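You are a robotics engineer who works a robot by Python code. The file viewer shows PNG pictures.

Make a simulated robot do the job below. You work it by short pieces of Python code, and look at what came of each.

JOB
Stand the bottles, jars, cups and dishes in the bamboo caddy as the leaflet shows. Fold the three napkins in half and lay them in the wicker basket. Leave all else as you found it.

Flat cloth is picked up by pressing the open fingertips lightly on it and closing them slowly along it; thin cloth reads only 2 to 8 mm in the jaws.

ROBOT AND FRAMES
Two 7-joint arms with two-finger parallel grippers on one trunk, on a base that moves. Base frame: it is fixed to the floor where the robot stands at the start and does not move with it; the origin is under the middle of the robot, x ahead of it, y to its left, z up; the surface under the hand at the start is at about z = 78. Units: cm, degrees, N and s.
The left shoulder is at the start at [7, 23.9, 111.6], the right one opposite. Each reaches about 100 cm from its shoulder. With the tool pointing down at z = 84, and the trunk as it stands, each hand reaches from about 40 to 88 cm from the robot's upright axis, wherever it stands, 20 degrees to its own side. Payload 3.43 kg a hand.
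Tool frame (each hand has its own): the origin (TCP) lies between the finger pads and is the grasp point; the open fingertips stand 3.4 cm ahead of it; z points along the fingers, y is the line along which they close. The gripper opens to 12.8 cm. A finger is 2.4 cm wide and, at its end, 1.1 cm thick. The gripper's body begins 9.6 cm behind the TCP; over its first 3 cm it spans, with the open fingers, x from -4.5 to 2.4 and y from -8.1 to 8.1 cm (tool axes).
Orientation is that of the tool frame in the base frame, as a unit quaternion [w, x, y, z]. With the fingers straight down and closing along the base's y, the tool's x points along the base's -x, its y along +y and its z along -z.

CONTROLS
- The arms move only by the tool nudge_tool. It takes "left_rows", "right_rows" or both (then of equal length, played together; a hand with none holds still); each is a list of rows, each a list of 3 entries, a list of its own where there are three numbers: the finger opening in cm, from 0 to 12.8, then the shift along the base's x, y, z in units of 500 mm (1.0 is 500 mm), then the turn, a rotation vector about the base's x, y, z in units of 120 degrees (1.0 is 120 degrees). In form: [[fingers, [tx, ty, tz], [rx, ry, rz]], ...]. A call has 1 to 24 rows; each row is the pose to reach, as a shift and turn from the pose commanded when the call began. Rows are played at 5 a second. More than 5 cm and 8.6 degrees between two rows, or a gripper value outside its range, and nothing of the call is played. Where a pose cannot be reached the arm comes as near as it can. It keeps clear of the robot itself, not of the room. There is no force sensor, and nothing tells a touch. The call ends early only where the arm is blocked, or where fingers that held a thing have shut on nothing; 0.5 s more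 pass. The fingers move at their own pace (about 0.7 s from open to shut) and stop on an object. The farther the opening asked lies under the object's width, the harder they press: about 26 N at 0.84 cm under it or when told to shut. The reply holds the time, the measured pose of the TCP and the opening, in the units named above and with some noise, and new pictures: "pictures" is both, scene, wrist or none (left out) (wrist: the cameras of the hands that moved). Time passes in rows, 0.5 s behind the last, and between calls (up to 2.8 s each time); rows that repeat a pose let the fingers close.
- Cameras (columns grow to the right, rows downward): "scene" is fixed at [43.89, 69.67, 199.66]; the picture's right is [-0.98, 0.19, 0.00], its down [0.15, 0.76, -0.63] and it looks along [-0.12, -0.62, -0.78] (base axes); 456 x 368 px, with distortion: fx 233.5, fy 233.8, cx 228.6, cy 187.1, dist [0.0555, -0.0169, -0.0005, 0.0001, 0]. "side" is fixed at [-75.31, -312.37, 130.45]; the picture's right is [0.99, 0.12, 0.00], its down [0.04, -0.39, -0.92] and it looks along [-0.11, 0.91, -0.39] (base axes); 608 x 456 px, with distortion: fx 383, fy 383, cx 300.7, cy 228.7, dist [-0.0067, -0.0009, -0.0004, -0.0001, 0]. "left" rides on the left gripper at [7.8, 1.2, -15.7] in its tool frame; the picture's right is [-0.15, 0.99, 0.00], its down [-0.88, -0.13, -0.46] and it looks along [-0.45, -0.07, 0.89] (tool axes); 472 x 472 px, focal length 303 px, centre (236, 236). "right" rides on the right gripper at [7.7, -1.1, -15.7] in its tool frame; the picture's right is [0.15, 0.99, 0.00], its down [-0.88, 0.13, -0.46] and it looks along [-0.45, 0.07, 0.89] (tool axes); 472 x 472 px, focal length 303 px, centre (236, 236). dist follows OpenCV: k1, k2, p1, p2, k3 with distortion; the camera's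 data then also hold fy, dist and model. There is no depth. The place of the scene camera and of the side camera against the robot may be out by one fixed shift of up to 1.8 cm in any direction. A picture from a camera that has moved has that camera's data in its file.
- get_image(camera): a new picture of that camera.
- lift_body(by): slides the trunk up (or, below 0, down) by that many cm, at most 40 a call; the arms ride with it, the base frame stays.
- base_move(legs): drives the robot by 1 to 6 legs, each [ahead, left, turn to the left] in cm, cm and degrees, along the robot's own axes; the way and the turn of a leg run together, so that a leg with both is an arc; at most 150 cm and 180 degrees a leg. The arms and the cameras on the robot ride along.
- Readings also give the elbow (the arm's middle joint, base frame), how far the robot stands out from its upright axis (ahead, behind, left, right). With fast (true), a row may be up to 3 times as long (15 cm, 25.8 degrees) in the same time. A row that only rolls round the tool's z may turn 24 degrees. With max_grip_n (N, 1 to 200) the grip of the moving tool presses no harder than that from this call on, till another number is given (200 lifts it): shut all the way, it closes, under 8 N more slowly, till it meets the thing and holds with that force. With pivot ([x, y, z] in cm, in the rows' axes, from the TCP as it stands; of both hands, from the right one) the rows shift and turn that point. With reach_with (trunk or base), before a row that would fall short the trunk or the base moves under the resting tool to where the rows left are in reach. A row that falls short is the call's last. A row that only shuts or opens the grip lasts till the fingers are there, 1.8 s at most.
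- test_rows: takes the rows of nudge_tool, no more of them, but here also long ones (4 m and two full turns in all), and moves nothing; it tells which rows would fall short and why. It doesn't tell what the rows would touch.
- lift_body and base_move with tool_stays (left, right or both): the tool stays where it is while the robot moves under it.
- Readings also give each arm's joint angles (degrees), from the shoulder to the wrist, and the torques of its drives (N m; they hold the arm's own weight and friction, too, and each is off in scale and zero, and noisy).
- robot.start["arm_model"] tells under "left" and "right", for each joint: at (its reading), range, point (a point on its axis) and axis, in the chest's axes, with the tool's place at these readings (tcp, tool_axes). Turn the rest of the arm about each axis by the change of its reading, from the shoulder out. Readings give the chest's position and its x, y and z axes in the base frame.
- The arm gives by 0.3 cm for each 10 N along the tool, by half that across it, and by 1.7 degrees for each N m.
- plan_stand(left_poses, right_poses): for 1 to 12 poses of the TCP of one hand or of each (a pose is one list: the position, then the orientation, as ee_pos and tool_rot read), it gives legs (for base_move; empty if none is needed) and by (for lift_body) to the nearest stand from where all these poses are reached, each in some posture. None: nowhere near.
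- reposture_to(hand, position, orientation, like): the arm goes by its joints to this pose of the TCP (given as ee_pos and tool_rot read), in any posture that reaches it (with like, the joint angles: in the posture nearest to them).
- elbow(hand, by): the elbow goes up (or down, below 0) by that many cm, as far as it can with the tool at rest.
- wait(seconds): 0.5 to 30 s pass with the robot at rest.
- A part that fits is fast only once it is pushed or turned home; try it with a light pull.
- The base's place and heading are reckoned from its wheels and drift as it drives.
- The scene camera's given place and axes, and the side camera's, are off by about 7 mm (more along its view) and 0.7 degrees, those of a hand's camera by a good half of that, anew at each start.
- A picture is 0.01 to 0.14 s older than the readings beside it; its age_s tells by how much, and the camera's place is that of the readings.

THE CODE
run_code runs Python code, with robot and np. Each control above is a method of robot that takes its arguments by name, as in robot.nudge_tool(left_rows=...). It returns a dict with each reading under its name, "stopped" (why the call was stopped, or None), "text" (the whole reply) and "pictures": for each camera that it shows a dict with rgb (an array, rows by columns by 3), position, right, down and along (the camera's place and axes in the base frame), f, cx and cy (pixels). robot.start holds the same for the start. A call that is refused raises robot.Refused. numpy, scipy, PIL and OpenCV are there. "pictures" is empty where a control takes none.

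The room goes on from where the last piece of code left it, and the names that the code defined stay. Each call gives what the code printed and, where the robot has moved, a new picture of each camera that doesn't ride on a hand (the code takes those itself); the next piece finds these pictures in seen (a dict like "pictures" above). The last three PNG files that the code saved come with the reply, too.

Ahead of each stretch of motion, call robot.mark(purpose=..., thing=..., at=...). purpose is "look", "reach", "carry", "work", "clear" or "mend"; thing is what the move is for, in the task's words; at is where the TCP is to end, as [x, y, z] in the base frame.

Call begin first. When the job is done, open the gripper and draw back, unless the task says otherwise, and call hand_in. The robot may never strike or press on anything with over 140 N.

Request:
begin()

```text
The code runs in /workdir/runs/start0.
time: 0.0
left_ee_pos: [42.09, 46.63, 98.32]
left_tool_rot: [0.001, 0.0, 1.0, 0.0]
left_opening: 12.79
left_joint angles: [132.1, 81.9, -117.7, 123.8, 102.2, -98.5, 41.4]
left_joint torques: [11.9, -11.75, 9.7, -2.16, 0.18, -0.22, 0.13]
left_elbow: [14.6, 66.0, 116.4]
right_ee_pos: [67.21, -0.65, 92.55]
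right_tool_rot: [0.0, 0.001, 1.0, 0.0]
right_opening: 12.79
right_joint angles: [89.5, 11.8, -81.3, 76.7, -92.6, 98.2, -115.3]
right_joint torques: [29.54, -0.89, 11.45, 0.21, -0.58, 0.98, -0.15]
right_elbow: [49.6, -29.6, 111.7]
trunk travel left (down, up): [-59.6, 34.4]
robot x, y, heading: [-0.24, -0.06, -0.0]
stands out: [72.0, 30.0, 74.0, 37.0]
chest position: [0.42, 0.21, 111.57]
chest axes: [[1.0, 0.0, -0.0038], [0.0, 1.0, -0.0018], [0.0038, 0.0018, 1.0]]
at 0 s; pictures: scene, side
```

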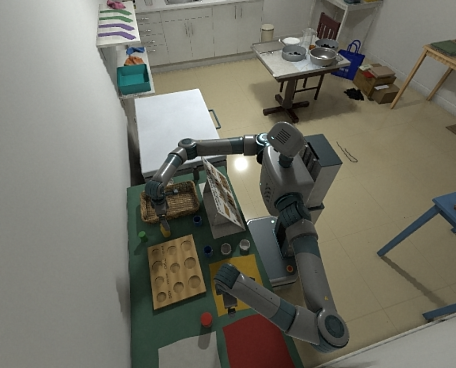

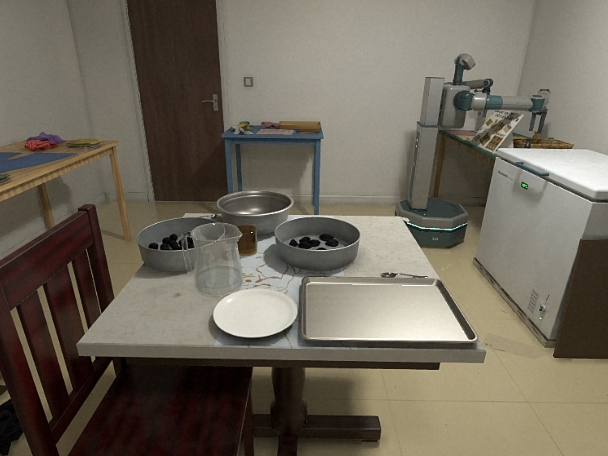

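```python
from PIL import Image
import json
print(robot.start.keys())
print(robot.start['arm_model'])
P={}
for c in ['scene','left','right','side']:
    r=robot.get_image(camera=c)
    p=r['pictures'][c]; P[c]=p
    print(c,{k:v for k,v in p.items() if k!='rgb'})
def save(p,name,s=2,crop=None):
    im=Image.fromarray(p['rgb'] if isinstance(p,dict) else p)
    if crop: im=im.crop(crop)
    im=im.resize((int(im.width*s),int(im.height*s)),Image.LANCZOS); im.save(name)
save(P['scene'],'s.png',5,(110,140,330,368))
save(P['left'],'l.png');save(P['right'],'r.png')
```

```text
dict_keys(['stopped', 'text', 'time', 'left_ee_pos', 'left_tool_rot', 'left_opening', 'left_joint angles', 'left_joint torques', 'left_elbow', 'right_ee_pos', 'right_tool_rot', 'right_opening', 'right_joint angles', 'right_joint torques', 'right_elbow', 'trunk travel left (down, up)', 'robot x, y, heading', 'stands out', 'chest position', 'chest axes', 'pictures', 'arm_model'])
{'left': {'at': [132.13, 81.93, -117.66, 123.75, 102.24, -98.49, 41.37], 'range': [[-66.0, 170.0], [-23.0, 147.0], [-147.0, 147.0], [2.0, 144.0], [-164.0, 164.0], [-115.0, 115.0], [-172.0, 172.0]], 'point': [[6.58, 16.12, 0.09], [6.58, 23.74, 0.1], [7.91, 36.46, 1.34], [14.16, 65.74, 5.04], [24.17, 61.16, 7.39], [41.14, 46.2, 10.87], [41.19, 46.21, 5.37]], 'axis': [[0.0, -1.0, -0.0018], [-0.6736, -0.0014, 0.7391], [-0.1037, -0.9899, -0.0964], [0.2569, 0.0669, -0.9641], [-0.7413, 0.6537, -0.1521], [-0.6604, -0.7508, -0.0082], [-0.0089, -0.0031, 1.0]], 'slides': [False, False, False, False, False, False, False], 'tcp': [41.35, 46.27, -12.73], 'tool_axes': [[-1.0, -0.0005, -0.0089], [-0.0006, 1.0, 0.0031], [0.0089, 0.0031, -1.0]]}, 'right': {'at': [89.5, 11.85, -81.27, 76.75, -92.61, 98.16, -115.28], 'range': [[-66.0, 170.0], [-23.0,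 147.0], [-147.0, 147.0], [2.0, 144.0], [-164.0, 164.0], [-115.0, 115.0], [-172.0, 172.0]], 'point': [[6.58, -16.54, 0.03], [6.58, -24.15, 0.02], [19.16, -26.79, -0.05], [49.17, -29.79, 0.29], [56.68, -21.53, 1.74], [66.36, -1.07, 5.11], [66.39, -1.05, -0.39]], 'axis': [[0.0, -1.0, -0.0018], [-0.005, 0.0018, -1.0], [0.9787, -0.2053, -0.0053], [-0.0262, -0.1504, 0.9883], [0.4226, 0.8942, 0.1473], [-0.9038, 0.428, -0.005], [0.0068, 0.0028, -1.0]], 'slides': [False, False, False, False, False, False, False], 'tcp': [66.52, -1.0, -18.49], 'tool_axes': [[-1.0, 0.0011, -0.0068], [0.0011, 1.0, 0.0028], [0.0068, 0.0028, -1.0]]}}
scene {'position': array([ 43.89,  69.67, 199.66]), 'right': array([-0.9818,  0.1901,  0.    ]), 'down': array([ 0.1473,  0.7609, -0.6319]), 'along': array([-0.1201, -0.6204, -0.775 ]), 'f': 233.5, 'cx': 228.6, 'cy': 187.1, 'fy': 233.8, 'dist': array([ 0.0555, -0.0169, -0.0005,  0.0001,  0.    ]), 'model': 'radial', 'age_s': 0.104}
left {'position': array([ 34.22,  47.68, 114.01]), 'right': array([1.450e-01, 9.894e-01, 7.000e-04]), 'down': array([ 0.8804, -0.1294,  0.4564]), 'along': array([ 0.4517, -0.0657, -0.8898]), 'f': 303.2, 'cx': 236.0, 'cy': 236.0, 'age_s': 0.028}
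right {'position': array([ 59.53,  -1.74, 108.28]), 'right': array([-1.460e-01,  9.893e-01,  1.000e-04]), 'down': array([0.8812, 0.1301, 0.4545]), 'along': array([ 0.4497,  0.0665, -0.8908]), 'f': 303.2, 'cx': 236.0, 'cy': 236.0, 'age_s': 0.044}
side {'position': array([ -75.31, -312.37,  130.45]), 'right': array([0.9933, 0.1155, 0.    ]), 'down': array([ 0.045 , -0.3872, -0.9209]), 'along': array([-0.1064,  0.9147, -0.3898]), 'f': 383.0, 'cx': 300.7, 'cy': 228.7, 'fy': 383.0, 'dist': array([-0.0067, -0.0009, -0.0004, -0.0001,  0.    ]), 'model': 'radial', 'age_s': 0.098}
at 0 s; pictures: s.png, l.png, r.png
```

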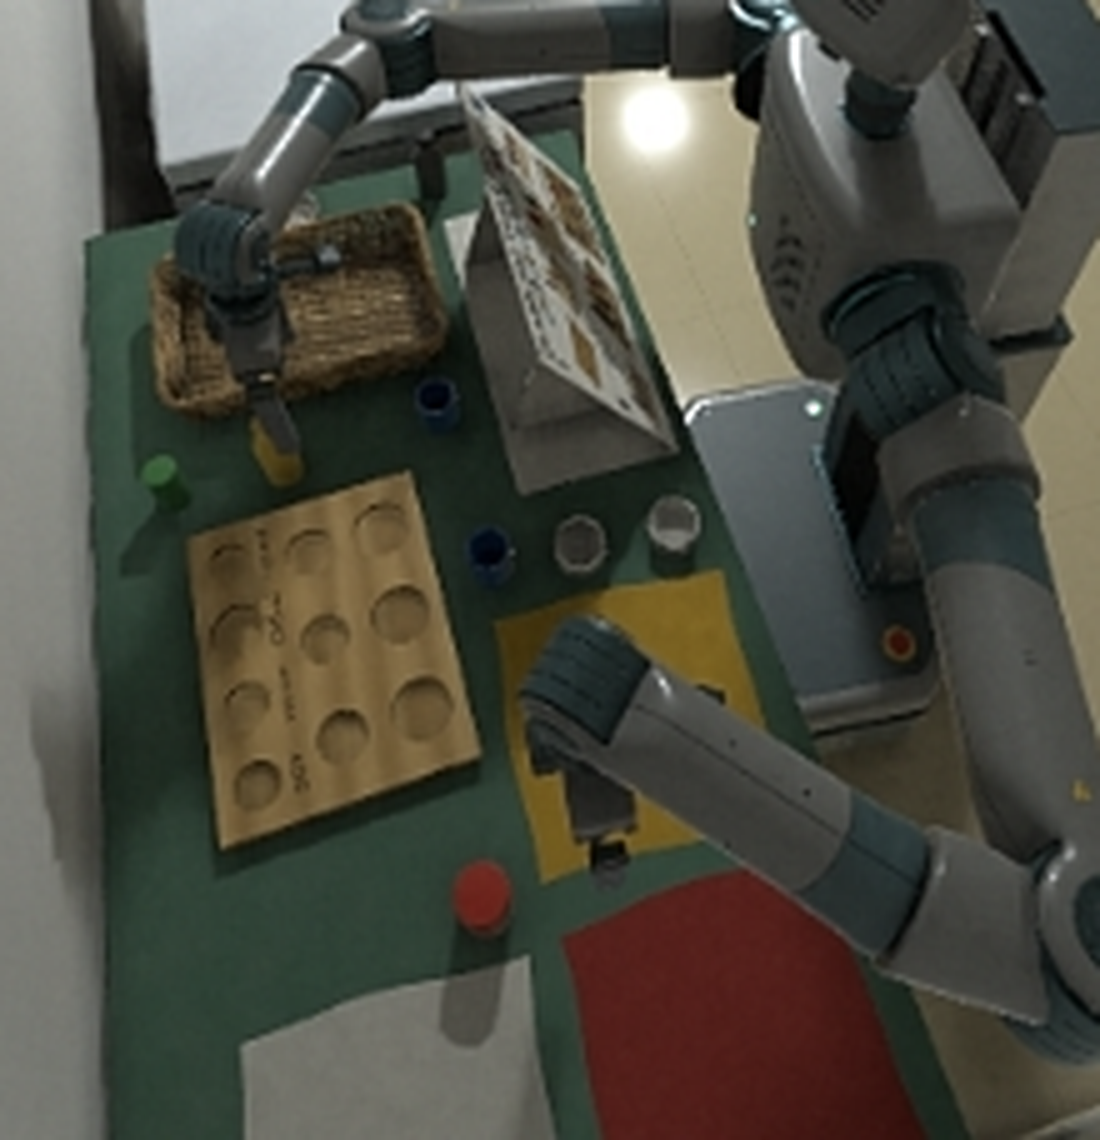

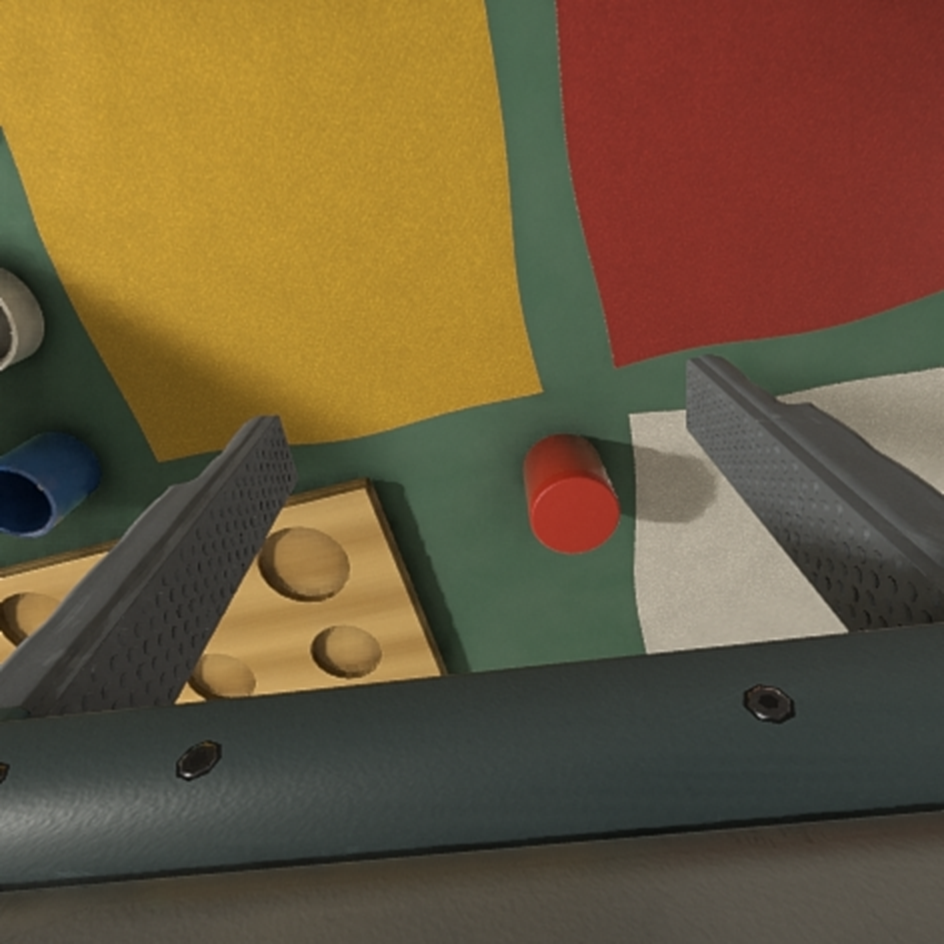

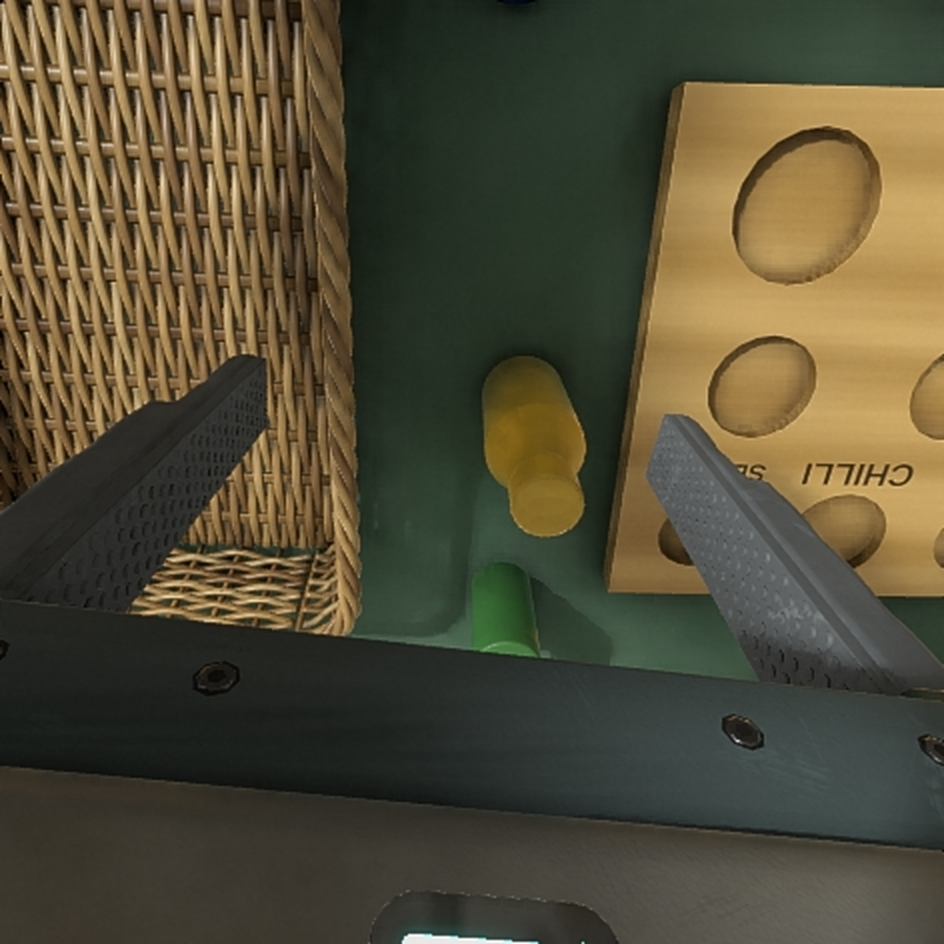

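```python
def avg(c,n=8):
    ps=[robot.get_image(camera=c)['pictures'][c] for i in range(n)]
    p=dict(ps[-1]); p['rgb']=np.mean([q['rgb'].astype(float) for q in ps],0).round().astype(np.uint8); return p
S0=avg('scene'); D0=avg('side')
save(D0,'a.png',8,(450,80,590,170))
save(S0,'b.png',10,(185,145,265,245))
save(S0,'c.png',3)
print(robot.get_image(camera='scene')['text'])
```

```text
taken
at 0 s; pictures: a.png, b.png, c.png
```

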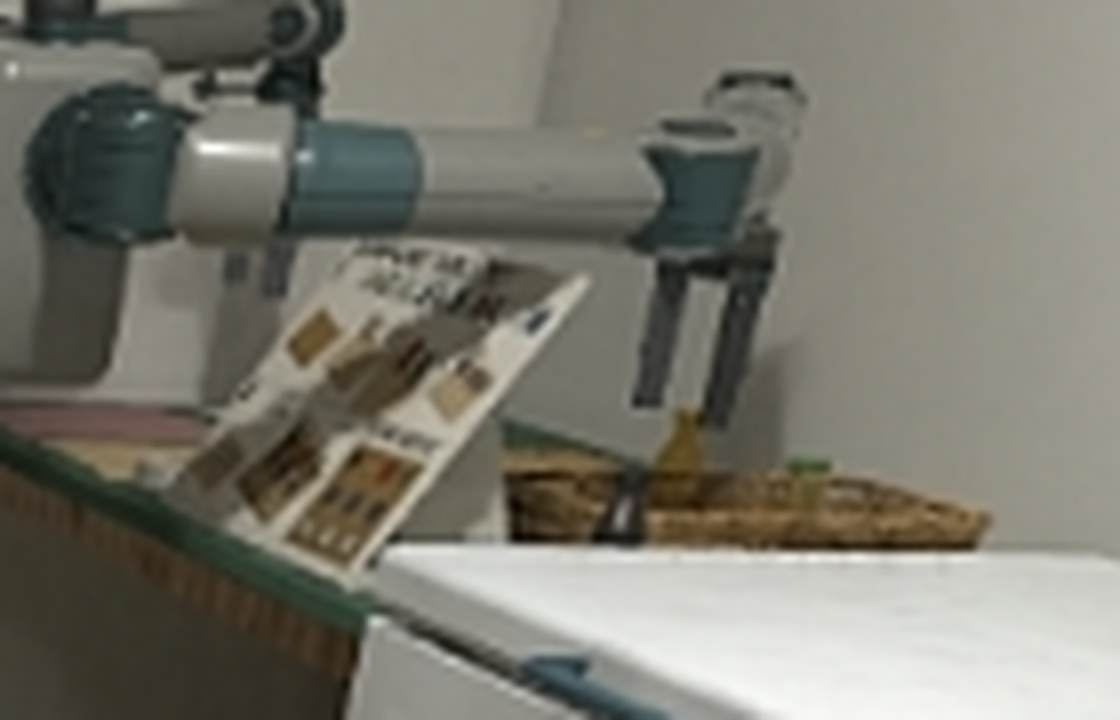

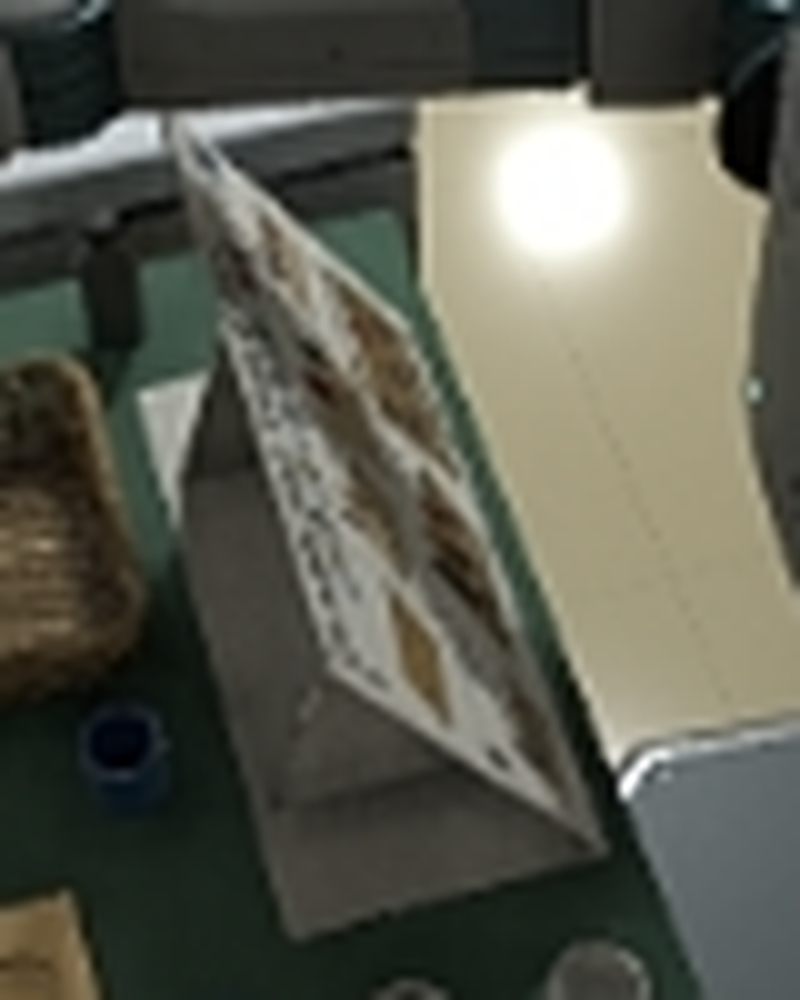

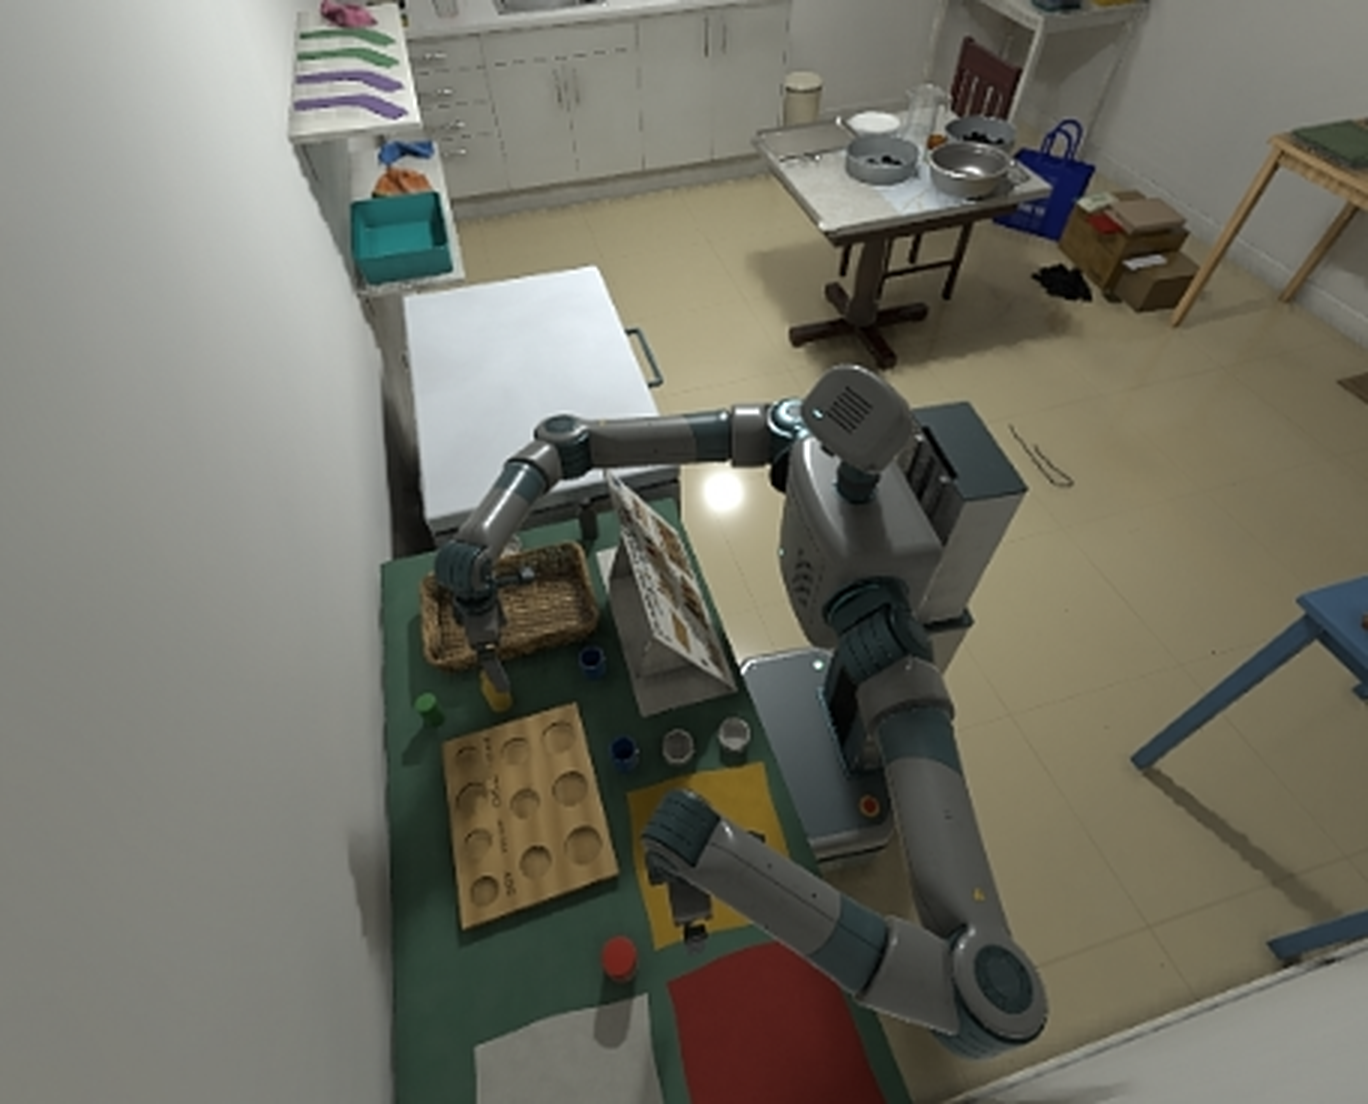

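```python
import cv2
from scipy.spatial.transform import Rotation as Rot, Slerp
def ray(p,u,v):
    fy=p.get('fy',p['f'])
    if 'dist' in p:
        K=np.array([[p['f'],0,p['cx']],[0,fy,p['cy']],[0,0,1.]])
        x,y=cv2.undistortPoints(np.array([[[u,v]]],float),K,np.array(p['dist']))[0,0]
    else: x,y=(u-p['cx'])/p['f'],(v-p['cy'])/fy
    d=np.array(p['along'])+x*np.array(p['right'])+y*np.array(p['down'])
    return np.array(p['position'],float),d/np.linalg.norm(d)
def onz(p,u,v,z=78):
    o,d=ray(p,u,v); return o+d*(z-o[2])/d[2]
def proj(p,X):
    X=np.atleast_2d(np.array(X,float))-p['position']
    c=np.stack([X@p['right'],X@p['down'],X@p['along']],1)
    x,y=c[:,0]/c[:,2],c[:,1]/c[:,2]
    if 'dist' in p:
        k1,k2,p1,p2,k3=p['dist']; r2=x*x+y*y; m=1+k1*r2+k2*r2*r2+k3*r2**3
        x,y=x*m+2*p1*x*y+p2*(r2+2*x*x), y*m+p1*(r2+2*y*y)+2*p2*x*y
    return np.stack([p['cx']+p['f']*x,p['cy']+p.get('fy',p['f'])*y],1)
def tri(*obs):
    A=np.zeros((3,3));b=np.zeros(3);R=[]
    for p,u,v in obs:
        o,d=ray(p,u,v);M=np.eye(3)-np.outer(d,d);A+=M;b+=M@o;R.append((o,M))
    X=np.linalg.solve(A,b); return X,[round(float(np.linalg.norm(M@(X-o))),2) for o,M in R]
np.set_printoptions(precision=2,suppress=True,linewidth=150)
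L0=P['left'];R0=P['right']
s=lambda u,v:(S0,110+(u+.5)/5-.5,140+(v+.5)/5-.5)
h=lambda p,u,v,k=2:(p,(u+.5)/k-.5,(v+.5)/k-.5)
print('yellow corner',tri(s(541,882),h(L0,542,391)))
print('yellow corner2',tri(s(495,623),h(L0,159,461)))
print('red corner',tri(s(563,938),h(L0,616,367)))
print('white corner',tri(s(529,956),h(L0,631,414)))
print('caddy corner',tri(s(481,755),h(L0,366,487)))
print('caddy corner',tri(s(411,471),h(R0,684,83)))
print('caddy corner',tri(s(187,538),h(R0,609,591)))
print('red top',tri(s(482,893),h(L0,574,513)))
print('blue top',tri(s(490,548),h(L0,10,505)))
for n,(u,v) in dict(tabA=(88,241),tabB=(575,130),tabC=(970,1135),tabD=(108,1135),leafL=(678,452),leafB=(521,494),leafR=(590,210),green=(168,500),yel=(283,470),blue1=(438,417),blue2=(492,568),d1=(580,553),d2=(672,538),dark=(432,190),wh=(302,215),y3=(723,571),r2=(740,870),w2=(241,1045)).items():
    print(n,onz(*s(u,v)))
d=lambda u,v:(D0,450+(u+.5)/8-.5,80+(v+.5)/8-.5)
b=lambda u,v:(S0,185+(u+.5)/10-.5,145+(v+.5)/10-.5)
print('leaf top R',tri(d(589,273),b(168,110)))
print('leaf bot R',tri(d(350,590),b(410,330)))
print('leaf top L',tri(d(350,240),b(332,672)))
print('leaf bot L',tri(d(158,495),b(606,852)))
print('dark top',tri(d(628,470),b(104,222)))
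```

```text
yellow corner (array([43.97, 48.87, 88.7 ]), [0.69, 0.69])
yellow corner2 (array([46.32, 25.12, 81.88]), [2.01, 2.01])
red corner (array([43.13, 52.62, 88.4 ]), [0.15, 0.15])
white corner (array([45.96, 53.3 , 87.44]), [0.31, 0.31])
caddy corner (array([48.03, 38.72, 87.39]), [1.56, 1.56])
caddy corner (array([53.99,  5.1 , 82.07]), [1.88, 1.88])
caddy corner (array([76.59,  8.11, 83.7 ]), [0.88, 0.88])
red top (array([48.8 , 49.39, 91.34]), [0.82, 0.82])
blue top (array([46.12, 18.08, 84.92]), [1.97, 1.97])
tabA [ 91.29 -39.92  78.  ]
tabB [ 24.06 -48.03  78.  ]
tabC [12.99 70.38 78.  ]
tabD [81.7  56.96 78.  ]
leafL [21.66  5.81 78.  ]
leafB [40.46  7.61 78.  ]
leafR [ 24.79 -32.62  78.  ]
green [79.57  0.59 78.  ]
yel [66.86 -0.67 78.  ]
blue1 [48.67 -4.19 78.  ]
blue2 [44.86 15.68 78.  ]
d1 [35.15 15.83 78.  ]
d2 [24.82 16.04 78.  ]
dark [ 45.65 -40.37  78.  ]
wh [ 63.45 -39.17  78.  ]
y3 [20.26 20.78 78.  ]
r2 [26.2  48.75 78.  ]
w2 [71.23 53.12 78.  ]
leaf top R (array([ 40.26, -35.68, 102.09]), [0.01, 0.01])
leaf bot R (array([ 25.26, -38.27,  76.03]), [0.07, 0.07])
leaf top L (array([ 36.13,   5.44, 100.67]), [0.88, 0.88])
leaf bot L (array([21.37,  4.78, 76.37]), [0.02, 0.02])
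dark top (array([ 44.75, -41.43,  87.25]), [0.5, 0.5])
at 0 s; pictures: none, as the robot has not moved
```

```python
for n,a,b_ in [('ycorner',s(541,882),h(L0,542,391)),('ycorner2',s(495,623),h(L0,159,461)),('red',s(563,938),h(L0,616,367)),('white',s(529,956),h(L0,631,414))]:
    print(n,onz(*a),onz(*b_))
for n,a,b_ in [('c',s(481,755),h(L0,366,487)),('c',s(411,471),h(R0,684,83)),('c',s(187,538),h(R0,609,591))]:
    print(n,onz(*a,80),onz(*b_,80))
c3=lambda u,v:(S0,(u+.5)/3-.5,(v+.5)/3-.5)
for uv in [(975,1100),(1360,968),(1135,765),(1270,945),(683,460)]: print(uv,onz(*c3(*uv),0))
for uv in [(745,660),(810,862),(890,830)]: print(uv,onz(*c3(*uv),25))
AM=robot.start['arm_model']
def q2R(q): return Rot.from_quat([q[1],q[2],q[3],q[0]])
def R2q(R): x,y,z,w=R.as_quat(); return [float(w),float(x),float(y),float(z)]
DOWN=q2R([0,0,1,0])
def ori(yaw=0,pitch=0,roll=0):
    # yaw about z; pitch>0 leans the fingertips forward (+x before yaw); roll>0 leans fingertips to +y
    return Rot.from_euler('z',yaw,degrees=True)*Rot.from_euler('y',-pitch,degrees=True)*Rot.from_euler('x',roll,degrees=True)*DOWN
ST=dict(robot.start)
CMD={}
def sync(r=None,hands=('left','right')):
    r=r or ST
    for hd in hands: CMD[hd]=[np.array(r[hd+'_ee_pos'],float),q2R(r[hd+'_tool_rot']),CMD[hd][2] if hd in CMD else 12.8]
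sync()
def row(hd,p,R,g):
    p0,R0_,_=CMD[hd]
    return [float(np.clip(g,0,12.8)),[float(x) for x in (np.array(p)-p0)/50],[float(x) for x in (R*R0_.inv()).as_rotvec(degrees=True)/120]]
def test(hd,poses):
    r=robot.test_rows(**{hd+'_rows':[row(hd,p,R,12.8) for p,R in poses]}); return r['text']
print(test('right',[((67,-1,112),ori()),((45,-15,112),ori()),((30,-16,110),ori())]))
print(test('left',[((40,30,110),ori()),((30,0,110),ori(-20)),((28,-12,110),ori(-20))]))
```

```text
ycorner [44.41 46.24 78.  ] [47.47 50.14 78.  ]
ycorner2 [45.35 21.73 78.  ] [48.64 24.65 78.  ]
red [43.17 50.91 78.  ] [46.59 54.78 78.  ]
white [46.36 51.66 78.  ] [49.83 55.6  78.  ]
c [48.37 34.95 80.  ] [51.53 38.3  80.  ]
c [52.32  3.42 80.  ] [55.53  6.1  80.  ]
c [76.79  6.72 80.  ] [80.3   9.35 80.  ]
(975, 1100) [-20.63  73.18   0.  ]
(1360, 968) [-123.48   65.79    0.  ]
(1135, 765) [-101.15    9.77    0.  ]
(1270, 945) [-105.87   57.63    0.  ]
(683, 460) [   4.06 -144.4     0.  ]
(745, 660) [  7.24 -31.28  25.  ]
(810, 862) [ 5.57 25.18 25.  ]
(890, 830) [-15.75  21.66  25.  ]
every row is in reach
every row is in reach
at 0 s; pictures: scene, side
```

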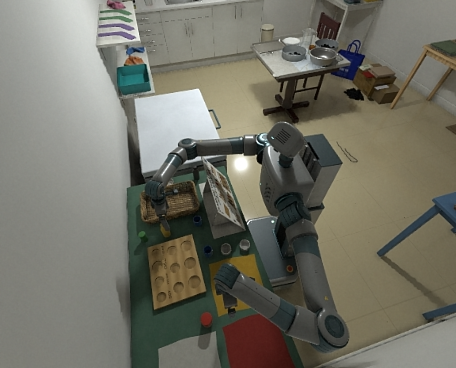

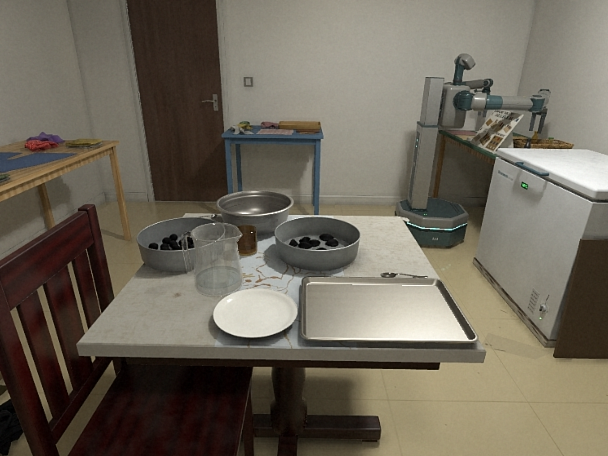

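```python
for uv in [(250,202),(350,204),(160,200)]: print(uv,onz(D0,*uv,0))
def upd(r):
    for k,v in r.items():
        if k not in('pictures',): ST[k]=v
    return r
def show(r=None):
    r=r or ST
    print('t',r['time'],'stopped',r['stopped'])
    for hd in('left','right'): print(' ',hd,r[hd+'_ee_pos'],r[hd+'_tool_rot'],'open',r[hd+'_opening'],'elbow',r[hd+'_elbow'],'q',r[hd+'_joint angles'])
    print('  chest',r['chest position'],'base',r['robot x, y, heading'],'out',r['stands out'])
def W(p,R=None,g=None,r=5.,v=4.2): return dict(p=np.array(p,float),R=R,g=g,r=r,v=v)
def plan(hd,wps,start=None,acc=1.5,vend=0.8):
    """rounded path through waypoints; v = cm per row on the leg that leads to the waypoint"""
    p0,Ra,g0=start or CMD[hd]
    pts=[np.r_[p0,0,0,0,g0]];Rl=Ra;gl=g0
    for w in wps:
        Rl=w['R'] if w['R'] is not None else Rl; gl=w['g'] if w['g'] is not None else gl
        pts.append(np.r_[w['p'],(Rl*Ra.inv()).as_rotvec(degrees=True),gl])
    ln=lambda d:max(np.linalg.norm(d[:3]),np.linalg.norm(d[3:6])*0.55,abs(d[6])*0.5,1e-6)
    D=[pts[0]];V=[wps[0]['v']];cur=pts[0]
    def add(f,L,v):
        n=max(2,int(L/0.1))
        for t in np.linspace(0,1,n+1)[1:]: D.append(f(t));V.append(v(t))
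    for i,w in enumerate(wps):
        a,b_=pts[i],pts[i+1]
        if i<len(wps)-1 and w['r']>0:
            c=pts[i+2];r1=min(w['r'],ln(b_-a)*(0.5 if i else 0.9));r2=min(w['r'],ln(c-b_)*(0.5 if i<len(wps)-2 else 0.9))
            e=b_+(a-b_)*r1/ln(b_-a);f=b_+(c-b_)*r2/ln(c-b_)
            add(lambda t:cur+(e-cur)*t,ln(e-cur),lambda t:w['v'])
            add(lambda t:(1-t)**2*e+2*t*(1-t)*b_+t*t*f,r1+r2,lambda t:w['v']*(1-t)+wps[i+1]['v']*t);cur=f
        else:
            add(lambda t:cur+(b_-cur)*t,ln(b_-cur),lambda t:w['v']);cur=b_
    D=np.array(D);V=np.array(V,float);ds=np.array([ln(x) for x in np.diff(D,axis=0)])
    V[0]=min(V[0],0.8);V[-1]=min(V[-1],vend)
    for i in range(len(ds)): V[i+1]=min(V[i+1],np.sqrt(V[i]**2+2*acc*ds[i]))
    for i in range(len(ds)-1,-1,-1): V[i]=min(V[i],np.sqrt(V[i+1]**2+2*acc*ds[i]))
    T=np.r_[0,np.cumsum(ds/((V[1:]+V[:-1])/2))]
    def sample(n=None):
        n=n or max(1,int(np.ceil(T[-1])))
        X=np.array([np.interp(np.linspace(0,T[-1],n+1)[1:],T,D[:,k]) for k in range(7)]).T
        return [(x[:3],Rot.from_rotvec(x[3:6],degrees=True)*Ra,x[6]) for x in X]
    return sample
def play(left=None,right=None,pictures='none',**kw):
    tr={k:v for k,v in dict(left=left,right=right).items() if v}
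    n=max(len(v) for v in tr.values())
    tr={k:list(v)+[v[-1]]*(n-len(v)) for k,v in tr.items()}
    nc=int(np.ceil(n/24));cuts=[round(n*i/nc) for i in range(nc+1)]
    for a,b_ in zip(cuts,cuts[1:]):
        r=upd(robot.nudge_tool(**{k+'_rows':[row(k,*x) for x in v[a:b_]] for k,v in tr.items()},pictures=pictures if b_==n else 'none',**kw))
        for k,v in tr.items(): CMD[k]=[np.array(v[b_-1][0]),v[b_-1][1],v[b_-1][2]]
        if r['stopped']:
            print('STOPPED',r['text']); sync(r,tr.keys()); raise RuntimeError('stopped')
    for k in tr:
        e=np.array(r[k+'_ee_pos'])-CMD[k][0];a=(q2R(r[k+'_tool_rot'])*CMD[k][1].inv()).magnitude()*57.3
        print(k,'at',r[k+'_ee_pos'],'err',e,round(a,1),'open',r[k+'_opening'],'elbow',r[k+'_elbow'],'chest z',r['chest position'][2],'t',r['time'])
    return r
def go(hd,wps,**kw): return play(**{hd:plan(hd,wps)()},**kw)
def mark(pu,th,at): robot.mark(purpose=pu,thing=th,at=[round(float(x),1) for x in at])
PIC={}
def shot(c,name,n=3,k=2):
    p=avg(c,n);PIC[name]=p;save(p,name+'.png',k);return p
mark('look','leaflet',[33,-12,114])
r=upd(robot.lift_body(by=12));show();sync()
shot('left','L1');shot('right','R1')
print(test('right',[((55,-6,114),ori(0,4)),((34,-12,114),ori(0,10))]))
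```

```text
(250, 202) [-171.88   58.78    0.  ]
(350, 204) [-67.98  64.49   0.  ]
(160, 200) [-268.46   54.13    0.  ]
t 2.0 stopped None
  left [42.08, 46.66, 110.19] [0.0, 0.0, 1.0, -0.001] open 12.79 elbow [14.6, 66.0, 128.3] q [132.0, 82.0, -117.6, 123.8, 102.3, -98.5, 41.3]
  right [67.26, -0.61, 104.44] [-0.001, 0.001, 1.0, -0.001] open 12.79 elbow [49.6, -29.5, 123.7] q [89.5, 11.8, -81.3, 76.7, -92.6, 98.2, -115.3]
  chest [0.48, 0.24, 123.53] base [-0.24, -0.06, -0.0] out [72.0, 30.0, 74.0, 37.0]
right hand would fall short: row 2 (row 2: joint 4 at its end (1 is at the shoulder); short by 2.1 cm and 1.0 degrees; the last pose is in reach with the trunk moved by -5.0 cm; with reach_with the robot looks for a place from which the rows are in reach)
at 2 s; pictures: scene, side, L1.png, R1.png
```

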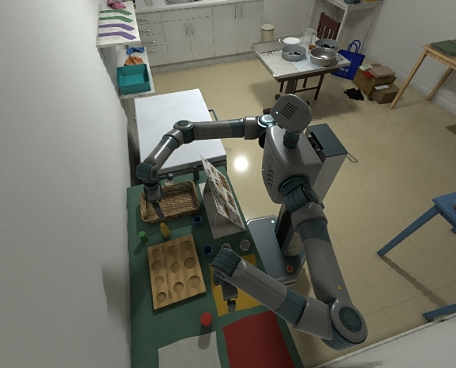

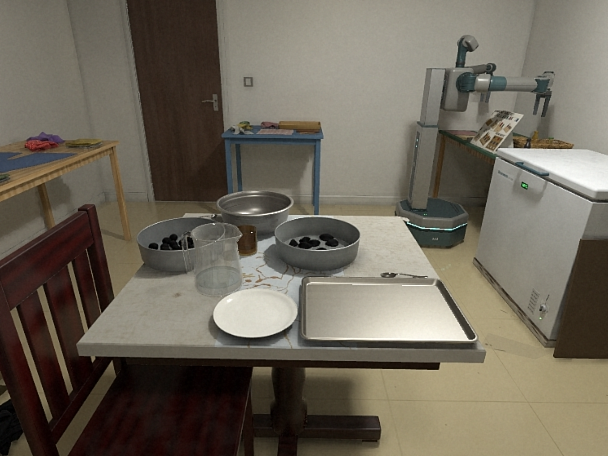

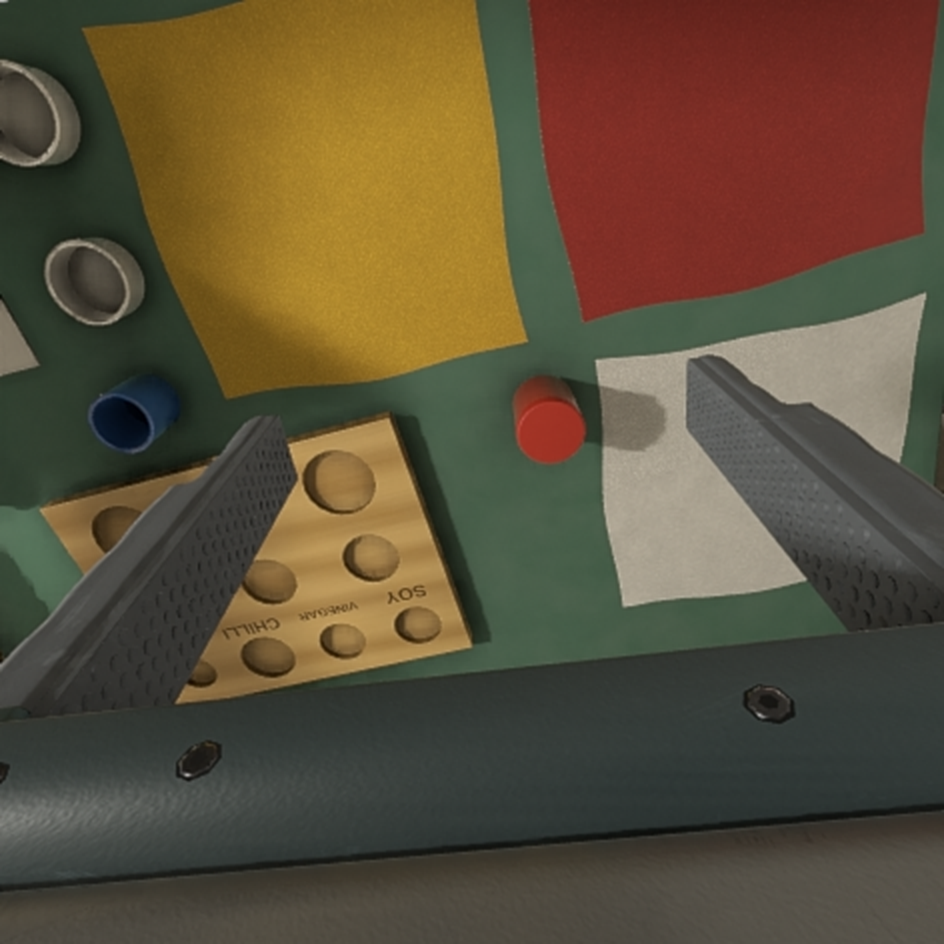

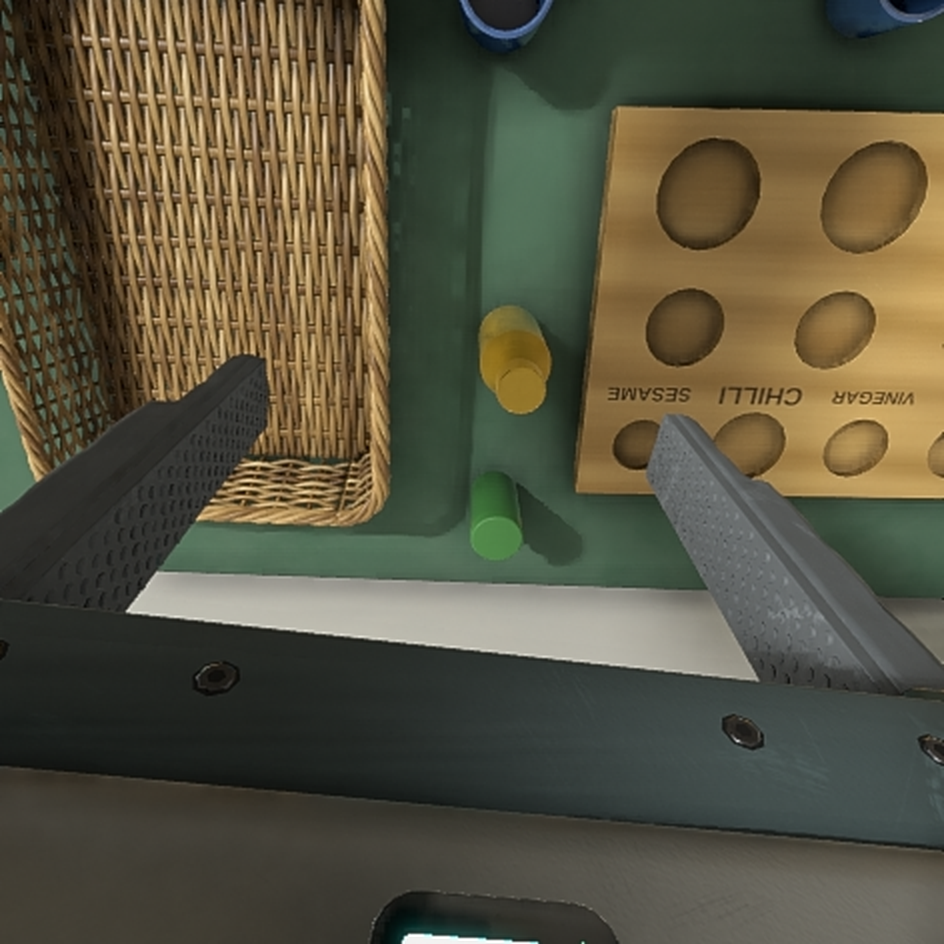

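```python
L1=PIC['L1'];R1=PIC['R1']
print('ycorner',tri(h(L0,542,391),h(L1,527,341)),tri(h(L0,159,461),h(L1,226,398)))
print('caddy',tri(h(R0,684,83),h(R1,616,106)),tri(h(R0,609,591),h(R1,577,492)),tri(h(L1,41,508),h(R1,616,106)),tri(h(L0,366,487),h(L1,388,417)))
for p,R in [((35,-9,117),ori(0,8)),((35,-6,116),ori(0,8))]:
    print(test('right',[((55,-5,114),ori(0,3)),(p,R)]))
```

```text
ycorner (array([47.27, 50.11, 78.54]), [0.0, 0.0]) (array([48.32, 25.18, 78.81]), [0.0, 0.0])
caddy (array([55.69,  5.69, 81.41]), [0.05, 0.05]) (array([80.27,  9.33, 80.04]), [0.0, 0.0]) (array([55.52,  6.03, 79.67]), [0.06, 0.06]) (array([51.36, 38.33, 80.28]), [0.05, 0.05])
every row is in reach
every row is in reach
at 2 s; pictures: scene, side
```

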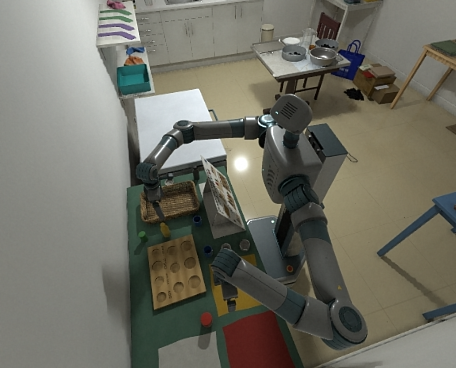

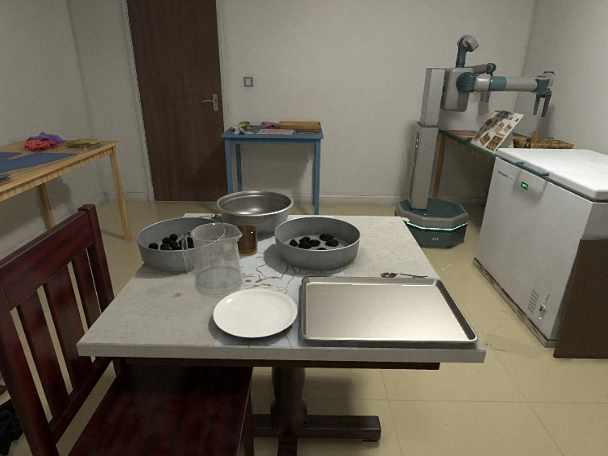

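```python
mark('look','leaflet',[35,-10,117])
go('right',[W((55,-5,114),ori(0,3),r=10),W((35,-10,117),ori(0,8))])
show()
R2=shot('right','R2',6,3)
```

```text
right at [34.84, -10.13, 117.17] err [-0.16 -0.13  0.17] 0.1 open 12.79 elbow [43.0, -41.9, 138.6] chest z 123.61 t 5.4
t 5.4 stopped None
  left [42.12, 46.64, 110.34] [0.0, 0.0, 1.0, -0.001] open 12.79 elbow [14.6, 65.9, 128.5] q [131.9, 81.9, -117.7, 123.5, 102.2, -98.4, 41.2]
  right [34.84, -10.13, 117.17] [0.07, 0.0, 0.998, 0.001] open 12.79 elbow [43.0, -41.9, 138.6] q [111.3, 29.0, -74.7, 141.6, -65.9, 93.9, -65.0]
  chest [0.36, 0.16, 123.61] base [-0.24, -0.06, -0.0] out [52.0, 30.0, 74.0, 50.0]
at 5 s; pictures: scene, side, R2.png
```

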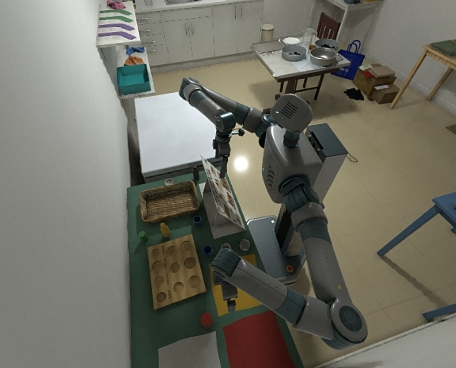

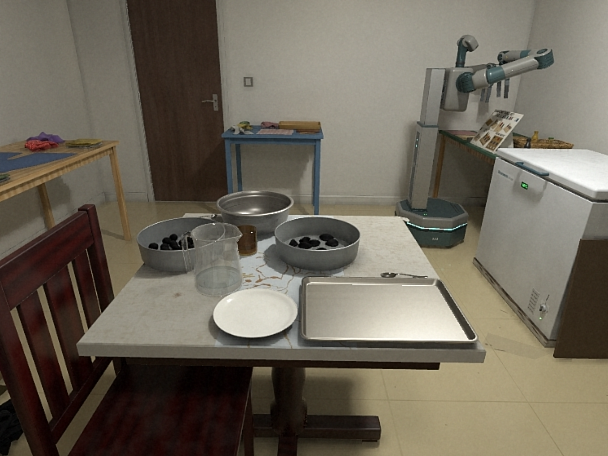

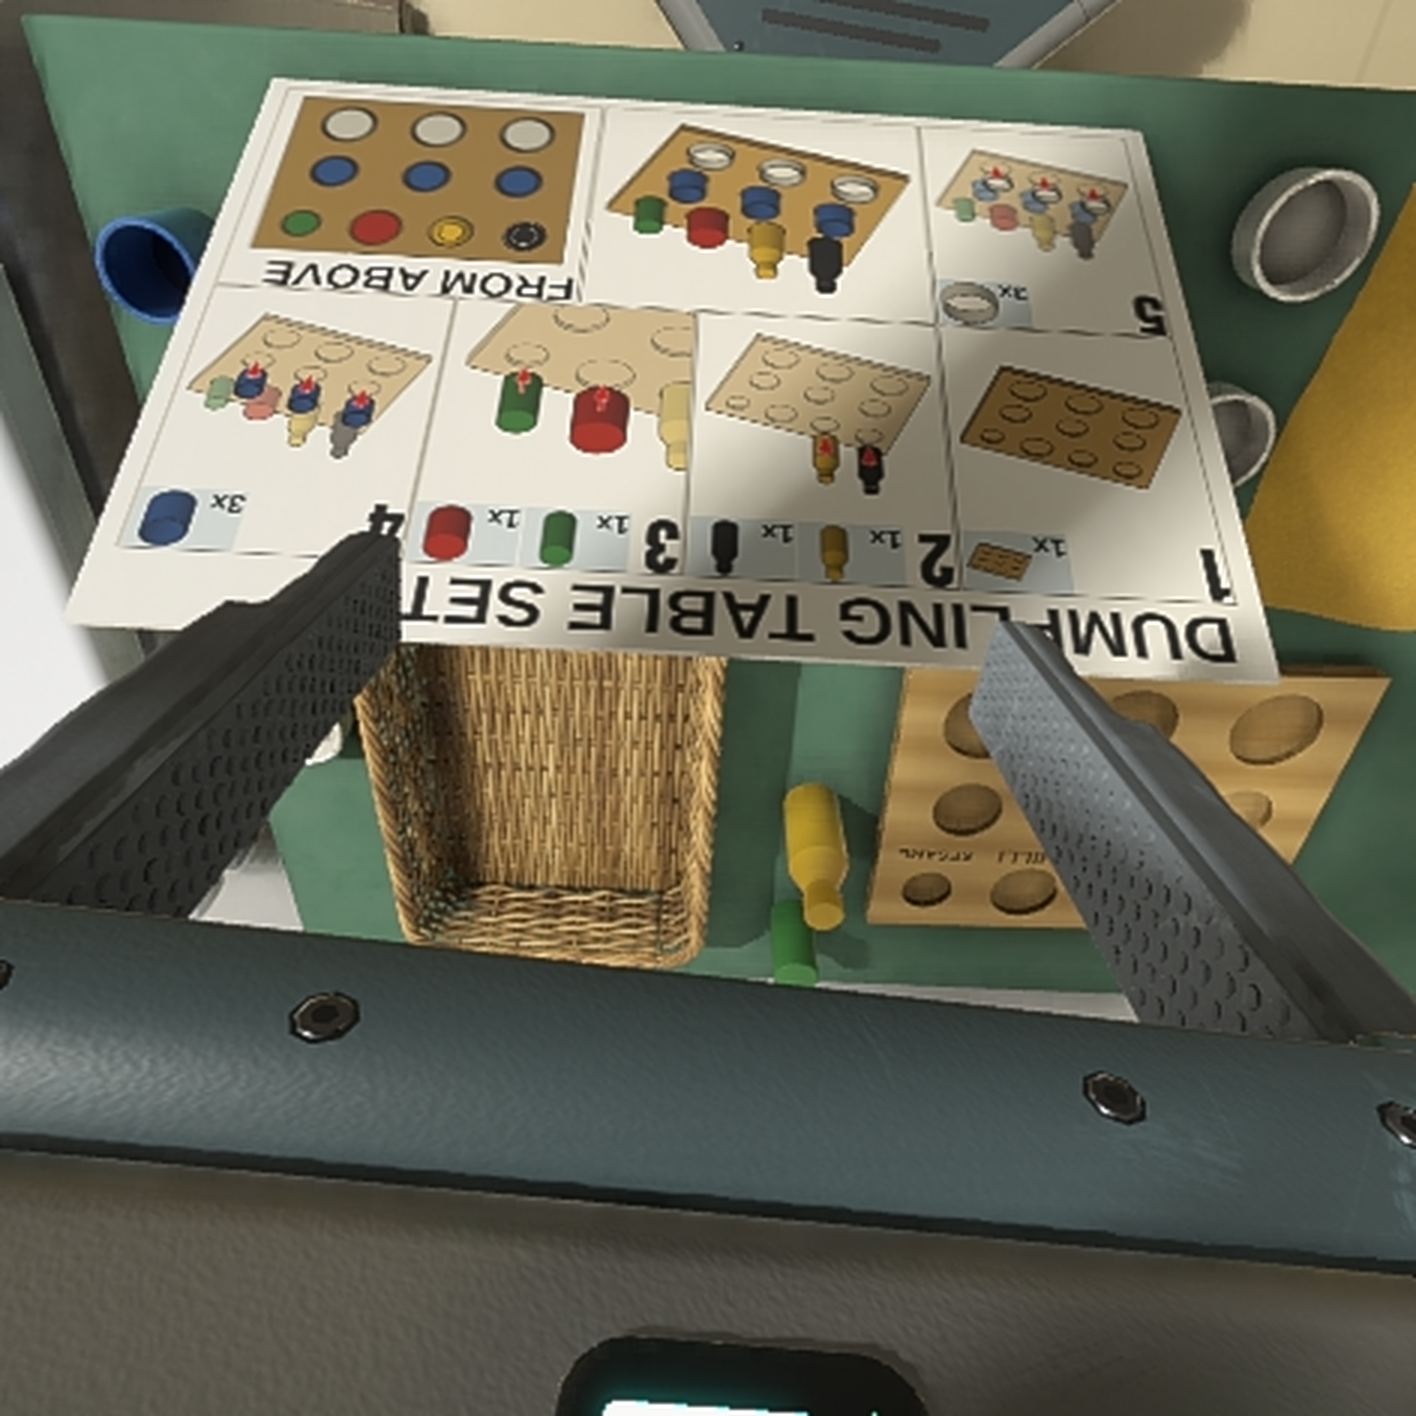

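```python
src=np.float32([(1279,680),(66,624),(274,78),(1141,131)]);src=(src+.5)/3-.5
H=cv2.getPerspectiveTransform(src,np.float32([(0,0),(1260,0),(1260,890),(0,890)]))
Image.fromarray(cv2.warpPerspective(R2['rgb'],H,(1260,890),flags=cv2.INTER_CUBIC)).save('leaf.png')
S2=avg('scene',10);D2=avg('side',6)
save(S2,'s.png',8,(120,150,270,290))
def ortho(p,z,x0,x1,y0,y1,k=20,grid=5):
    xs=np.arange(x1,x0,-1/k);ys=np.arange(y1,y0,-1/k)
    X,Y=np.meshgrid(xs,ys,indexing='ij')
    uv=proj(p,np.stack([X.ravel(),Y.ravel(),np.full(X.size,z)],1)).astype(np.float32)
    im=cv2.remap(p['rgb'],uv[:,0].reshape(X.shape),uv[:,1].reshape(X.shape),cv2.INTER_CUBIC)
    if grid:
        ov=im.copy()
        for x in np.arange(np.ceil(x0/grid)*grid,x1,grid):
            v=int(round((x1-x)*k));cv2.line(ov,(0,v),(im.shape[1],v),(0,255,255),1);cv2.putText(im,'%g'%x,(2,v-2),0,.45,(255,255,255),1);cv2.putText(ov,'%g'%x,(2,v-2),0,.45,(255,255,255),1)
        for y in np.arange(np.ceil(y0/grid)*grid,y1,grid):
            u=int(round((y1-y)*k));cv2.line(ov,(u,0),(u,im.shape[0]),(0,255,255),1);cv2.putText(im,'%g'%y,(u+2,12),0,.45,(255,255,255),1);cv2.putText(ov,'%g'%y,(u+2,12),0,.45,(255,255,255),1)
        im=cv2.addWeighted(im,.7,ov,.3,0)
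    return im
Image.fromarray(np.vstack([ortho(L1,80,48,84,-4,42,16),ortho(R1,80,48,84,-4,42,16)])).save('o.png')
print('caddy corners',tri(h(R2,868,921,3),h(R1,577,492),h(R0,609,591)),tri(h(R2,1389,679,3),h(L1,388,417),h(L0,366,487)))
print('yel top',tri(h(R2,824,912,3),h(R1,521,390),h(R0,548,503)))
print('green top',tri(h(R2,796,978,3),h(R1,497,537)))
print('dish2',tri(h(R2,1312,236,3),h(L1,12,113)))
```

```text
caddy corners (array([80.56,  9.47, 79.54]), [0.06, 0.03, 0.08]) (array([51.69, 38.13, 79.48]), [0.05, 0.05, 0.1])
yel top (array([69.95,  2.51, 89.15]), [0.04, 0.05, 0.09])
green top (array([81.96,  3.29, 85.04]), [0.02, 0.02])
dish2 (array([27.25, 18.64, 80.44]), [0.15, 0.15])
at 5 s; pictures: leaf.png, s.png, o.png
```

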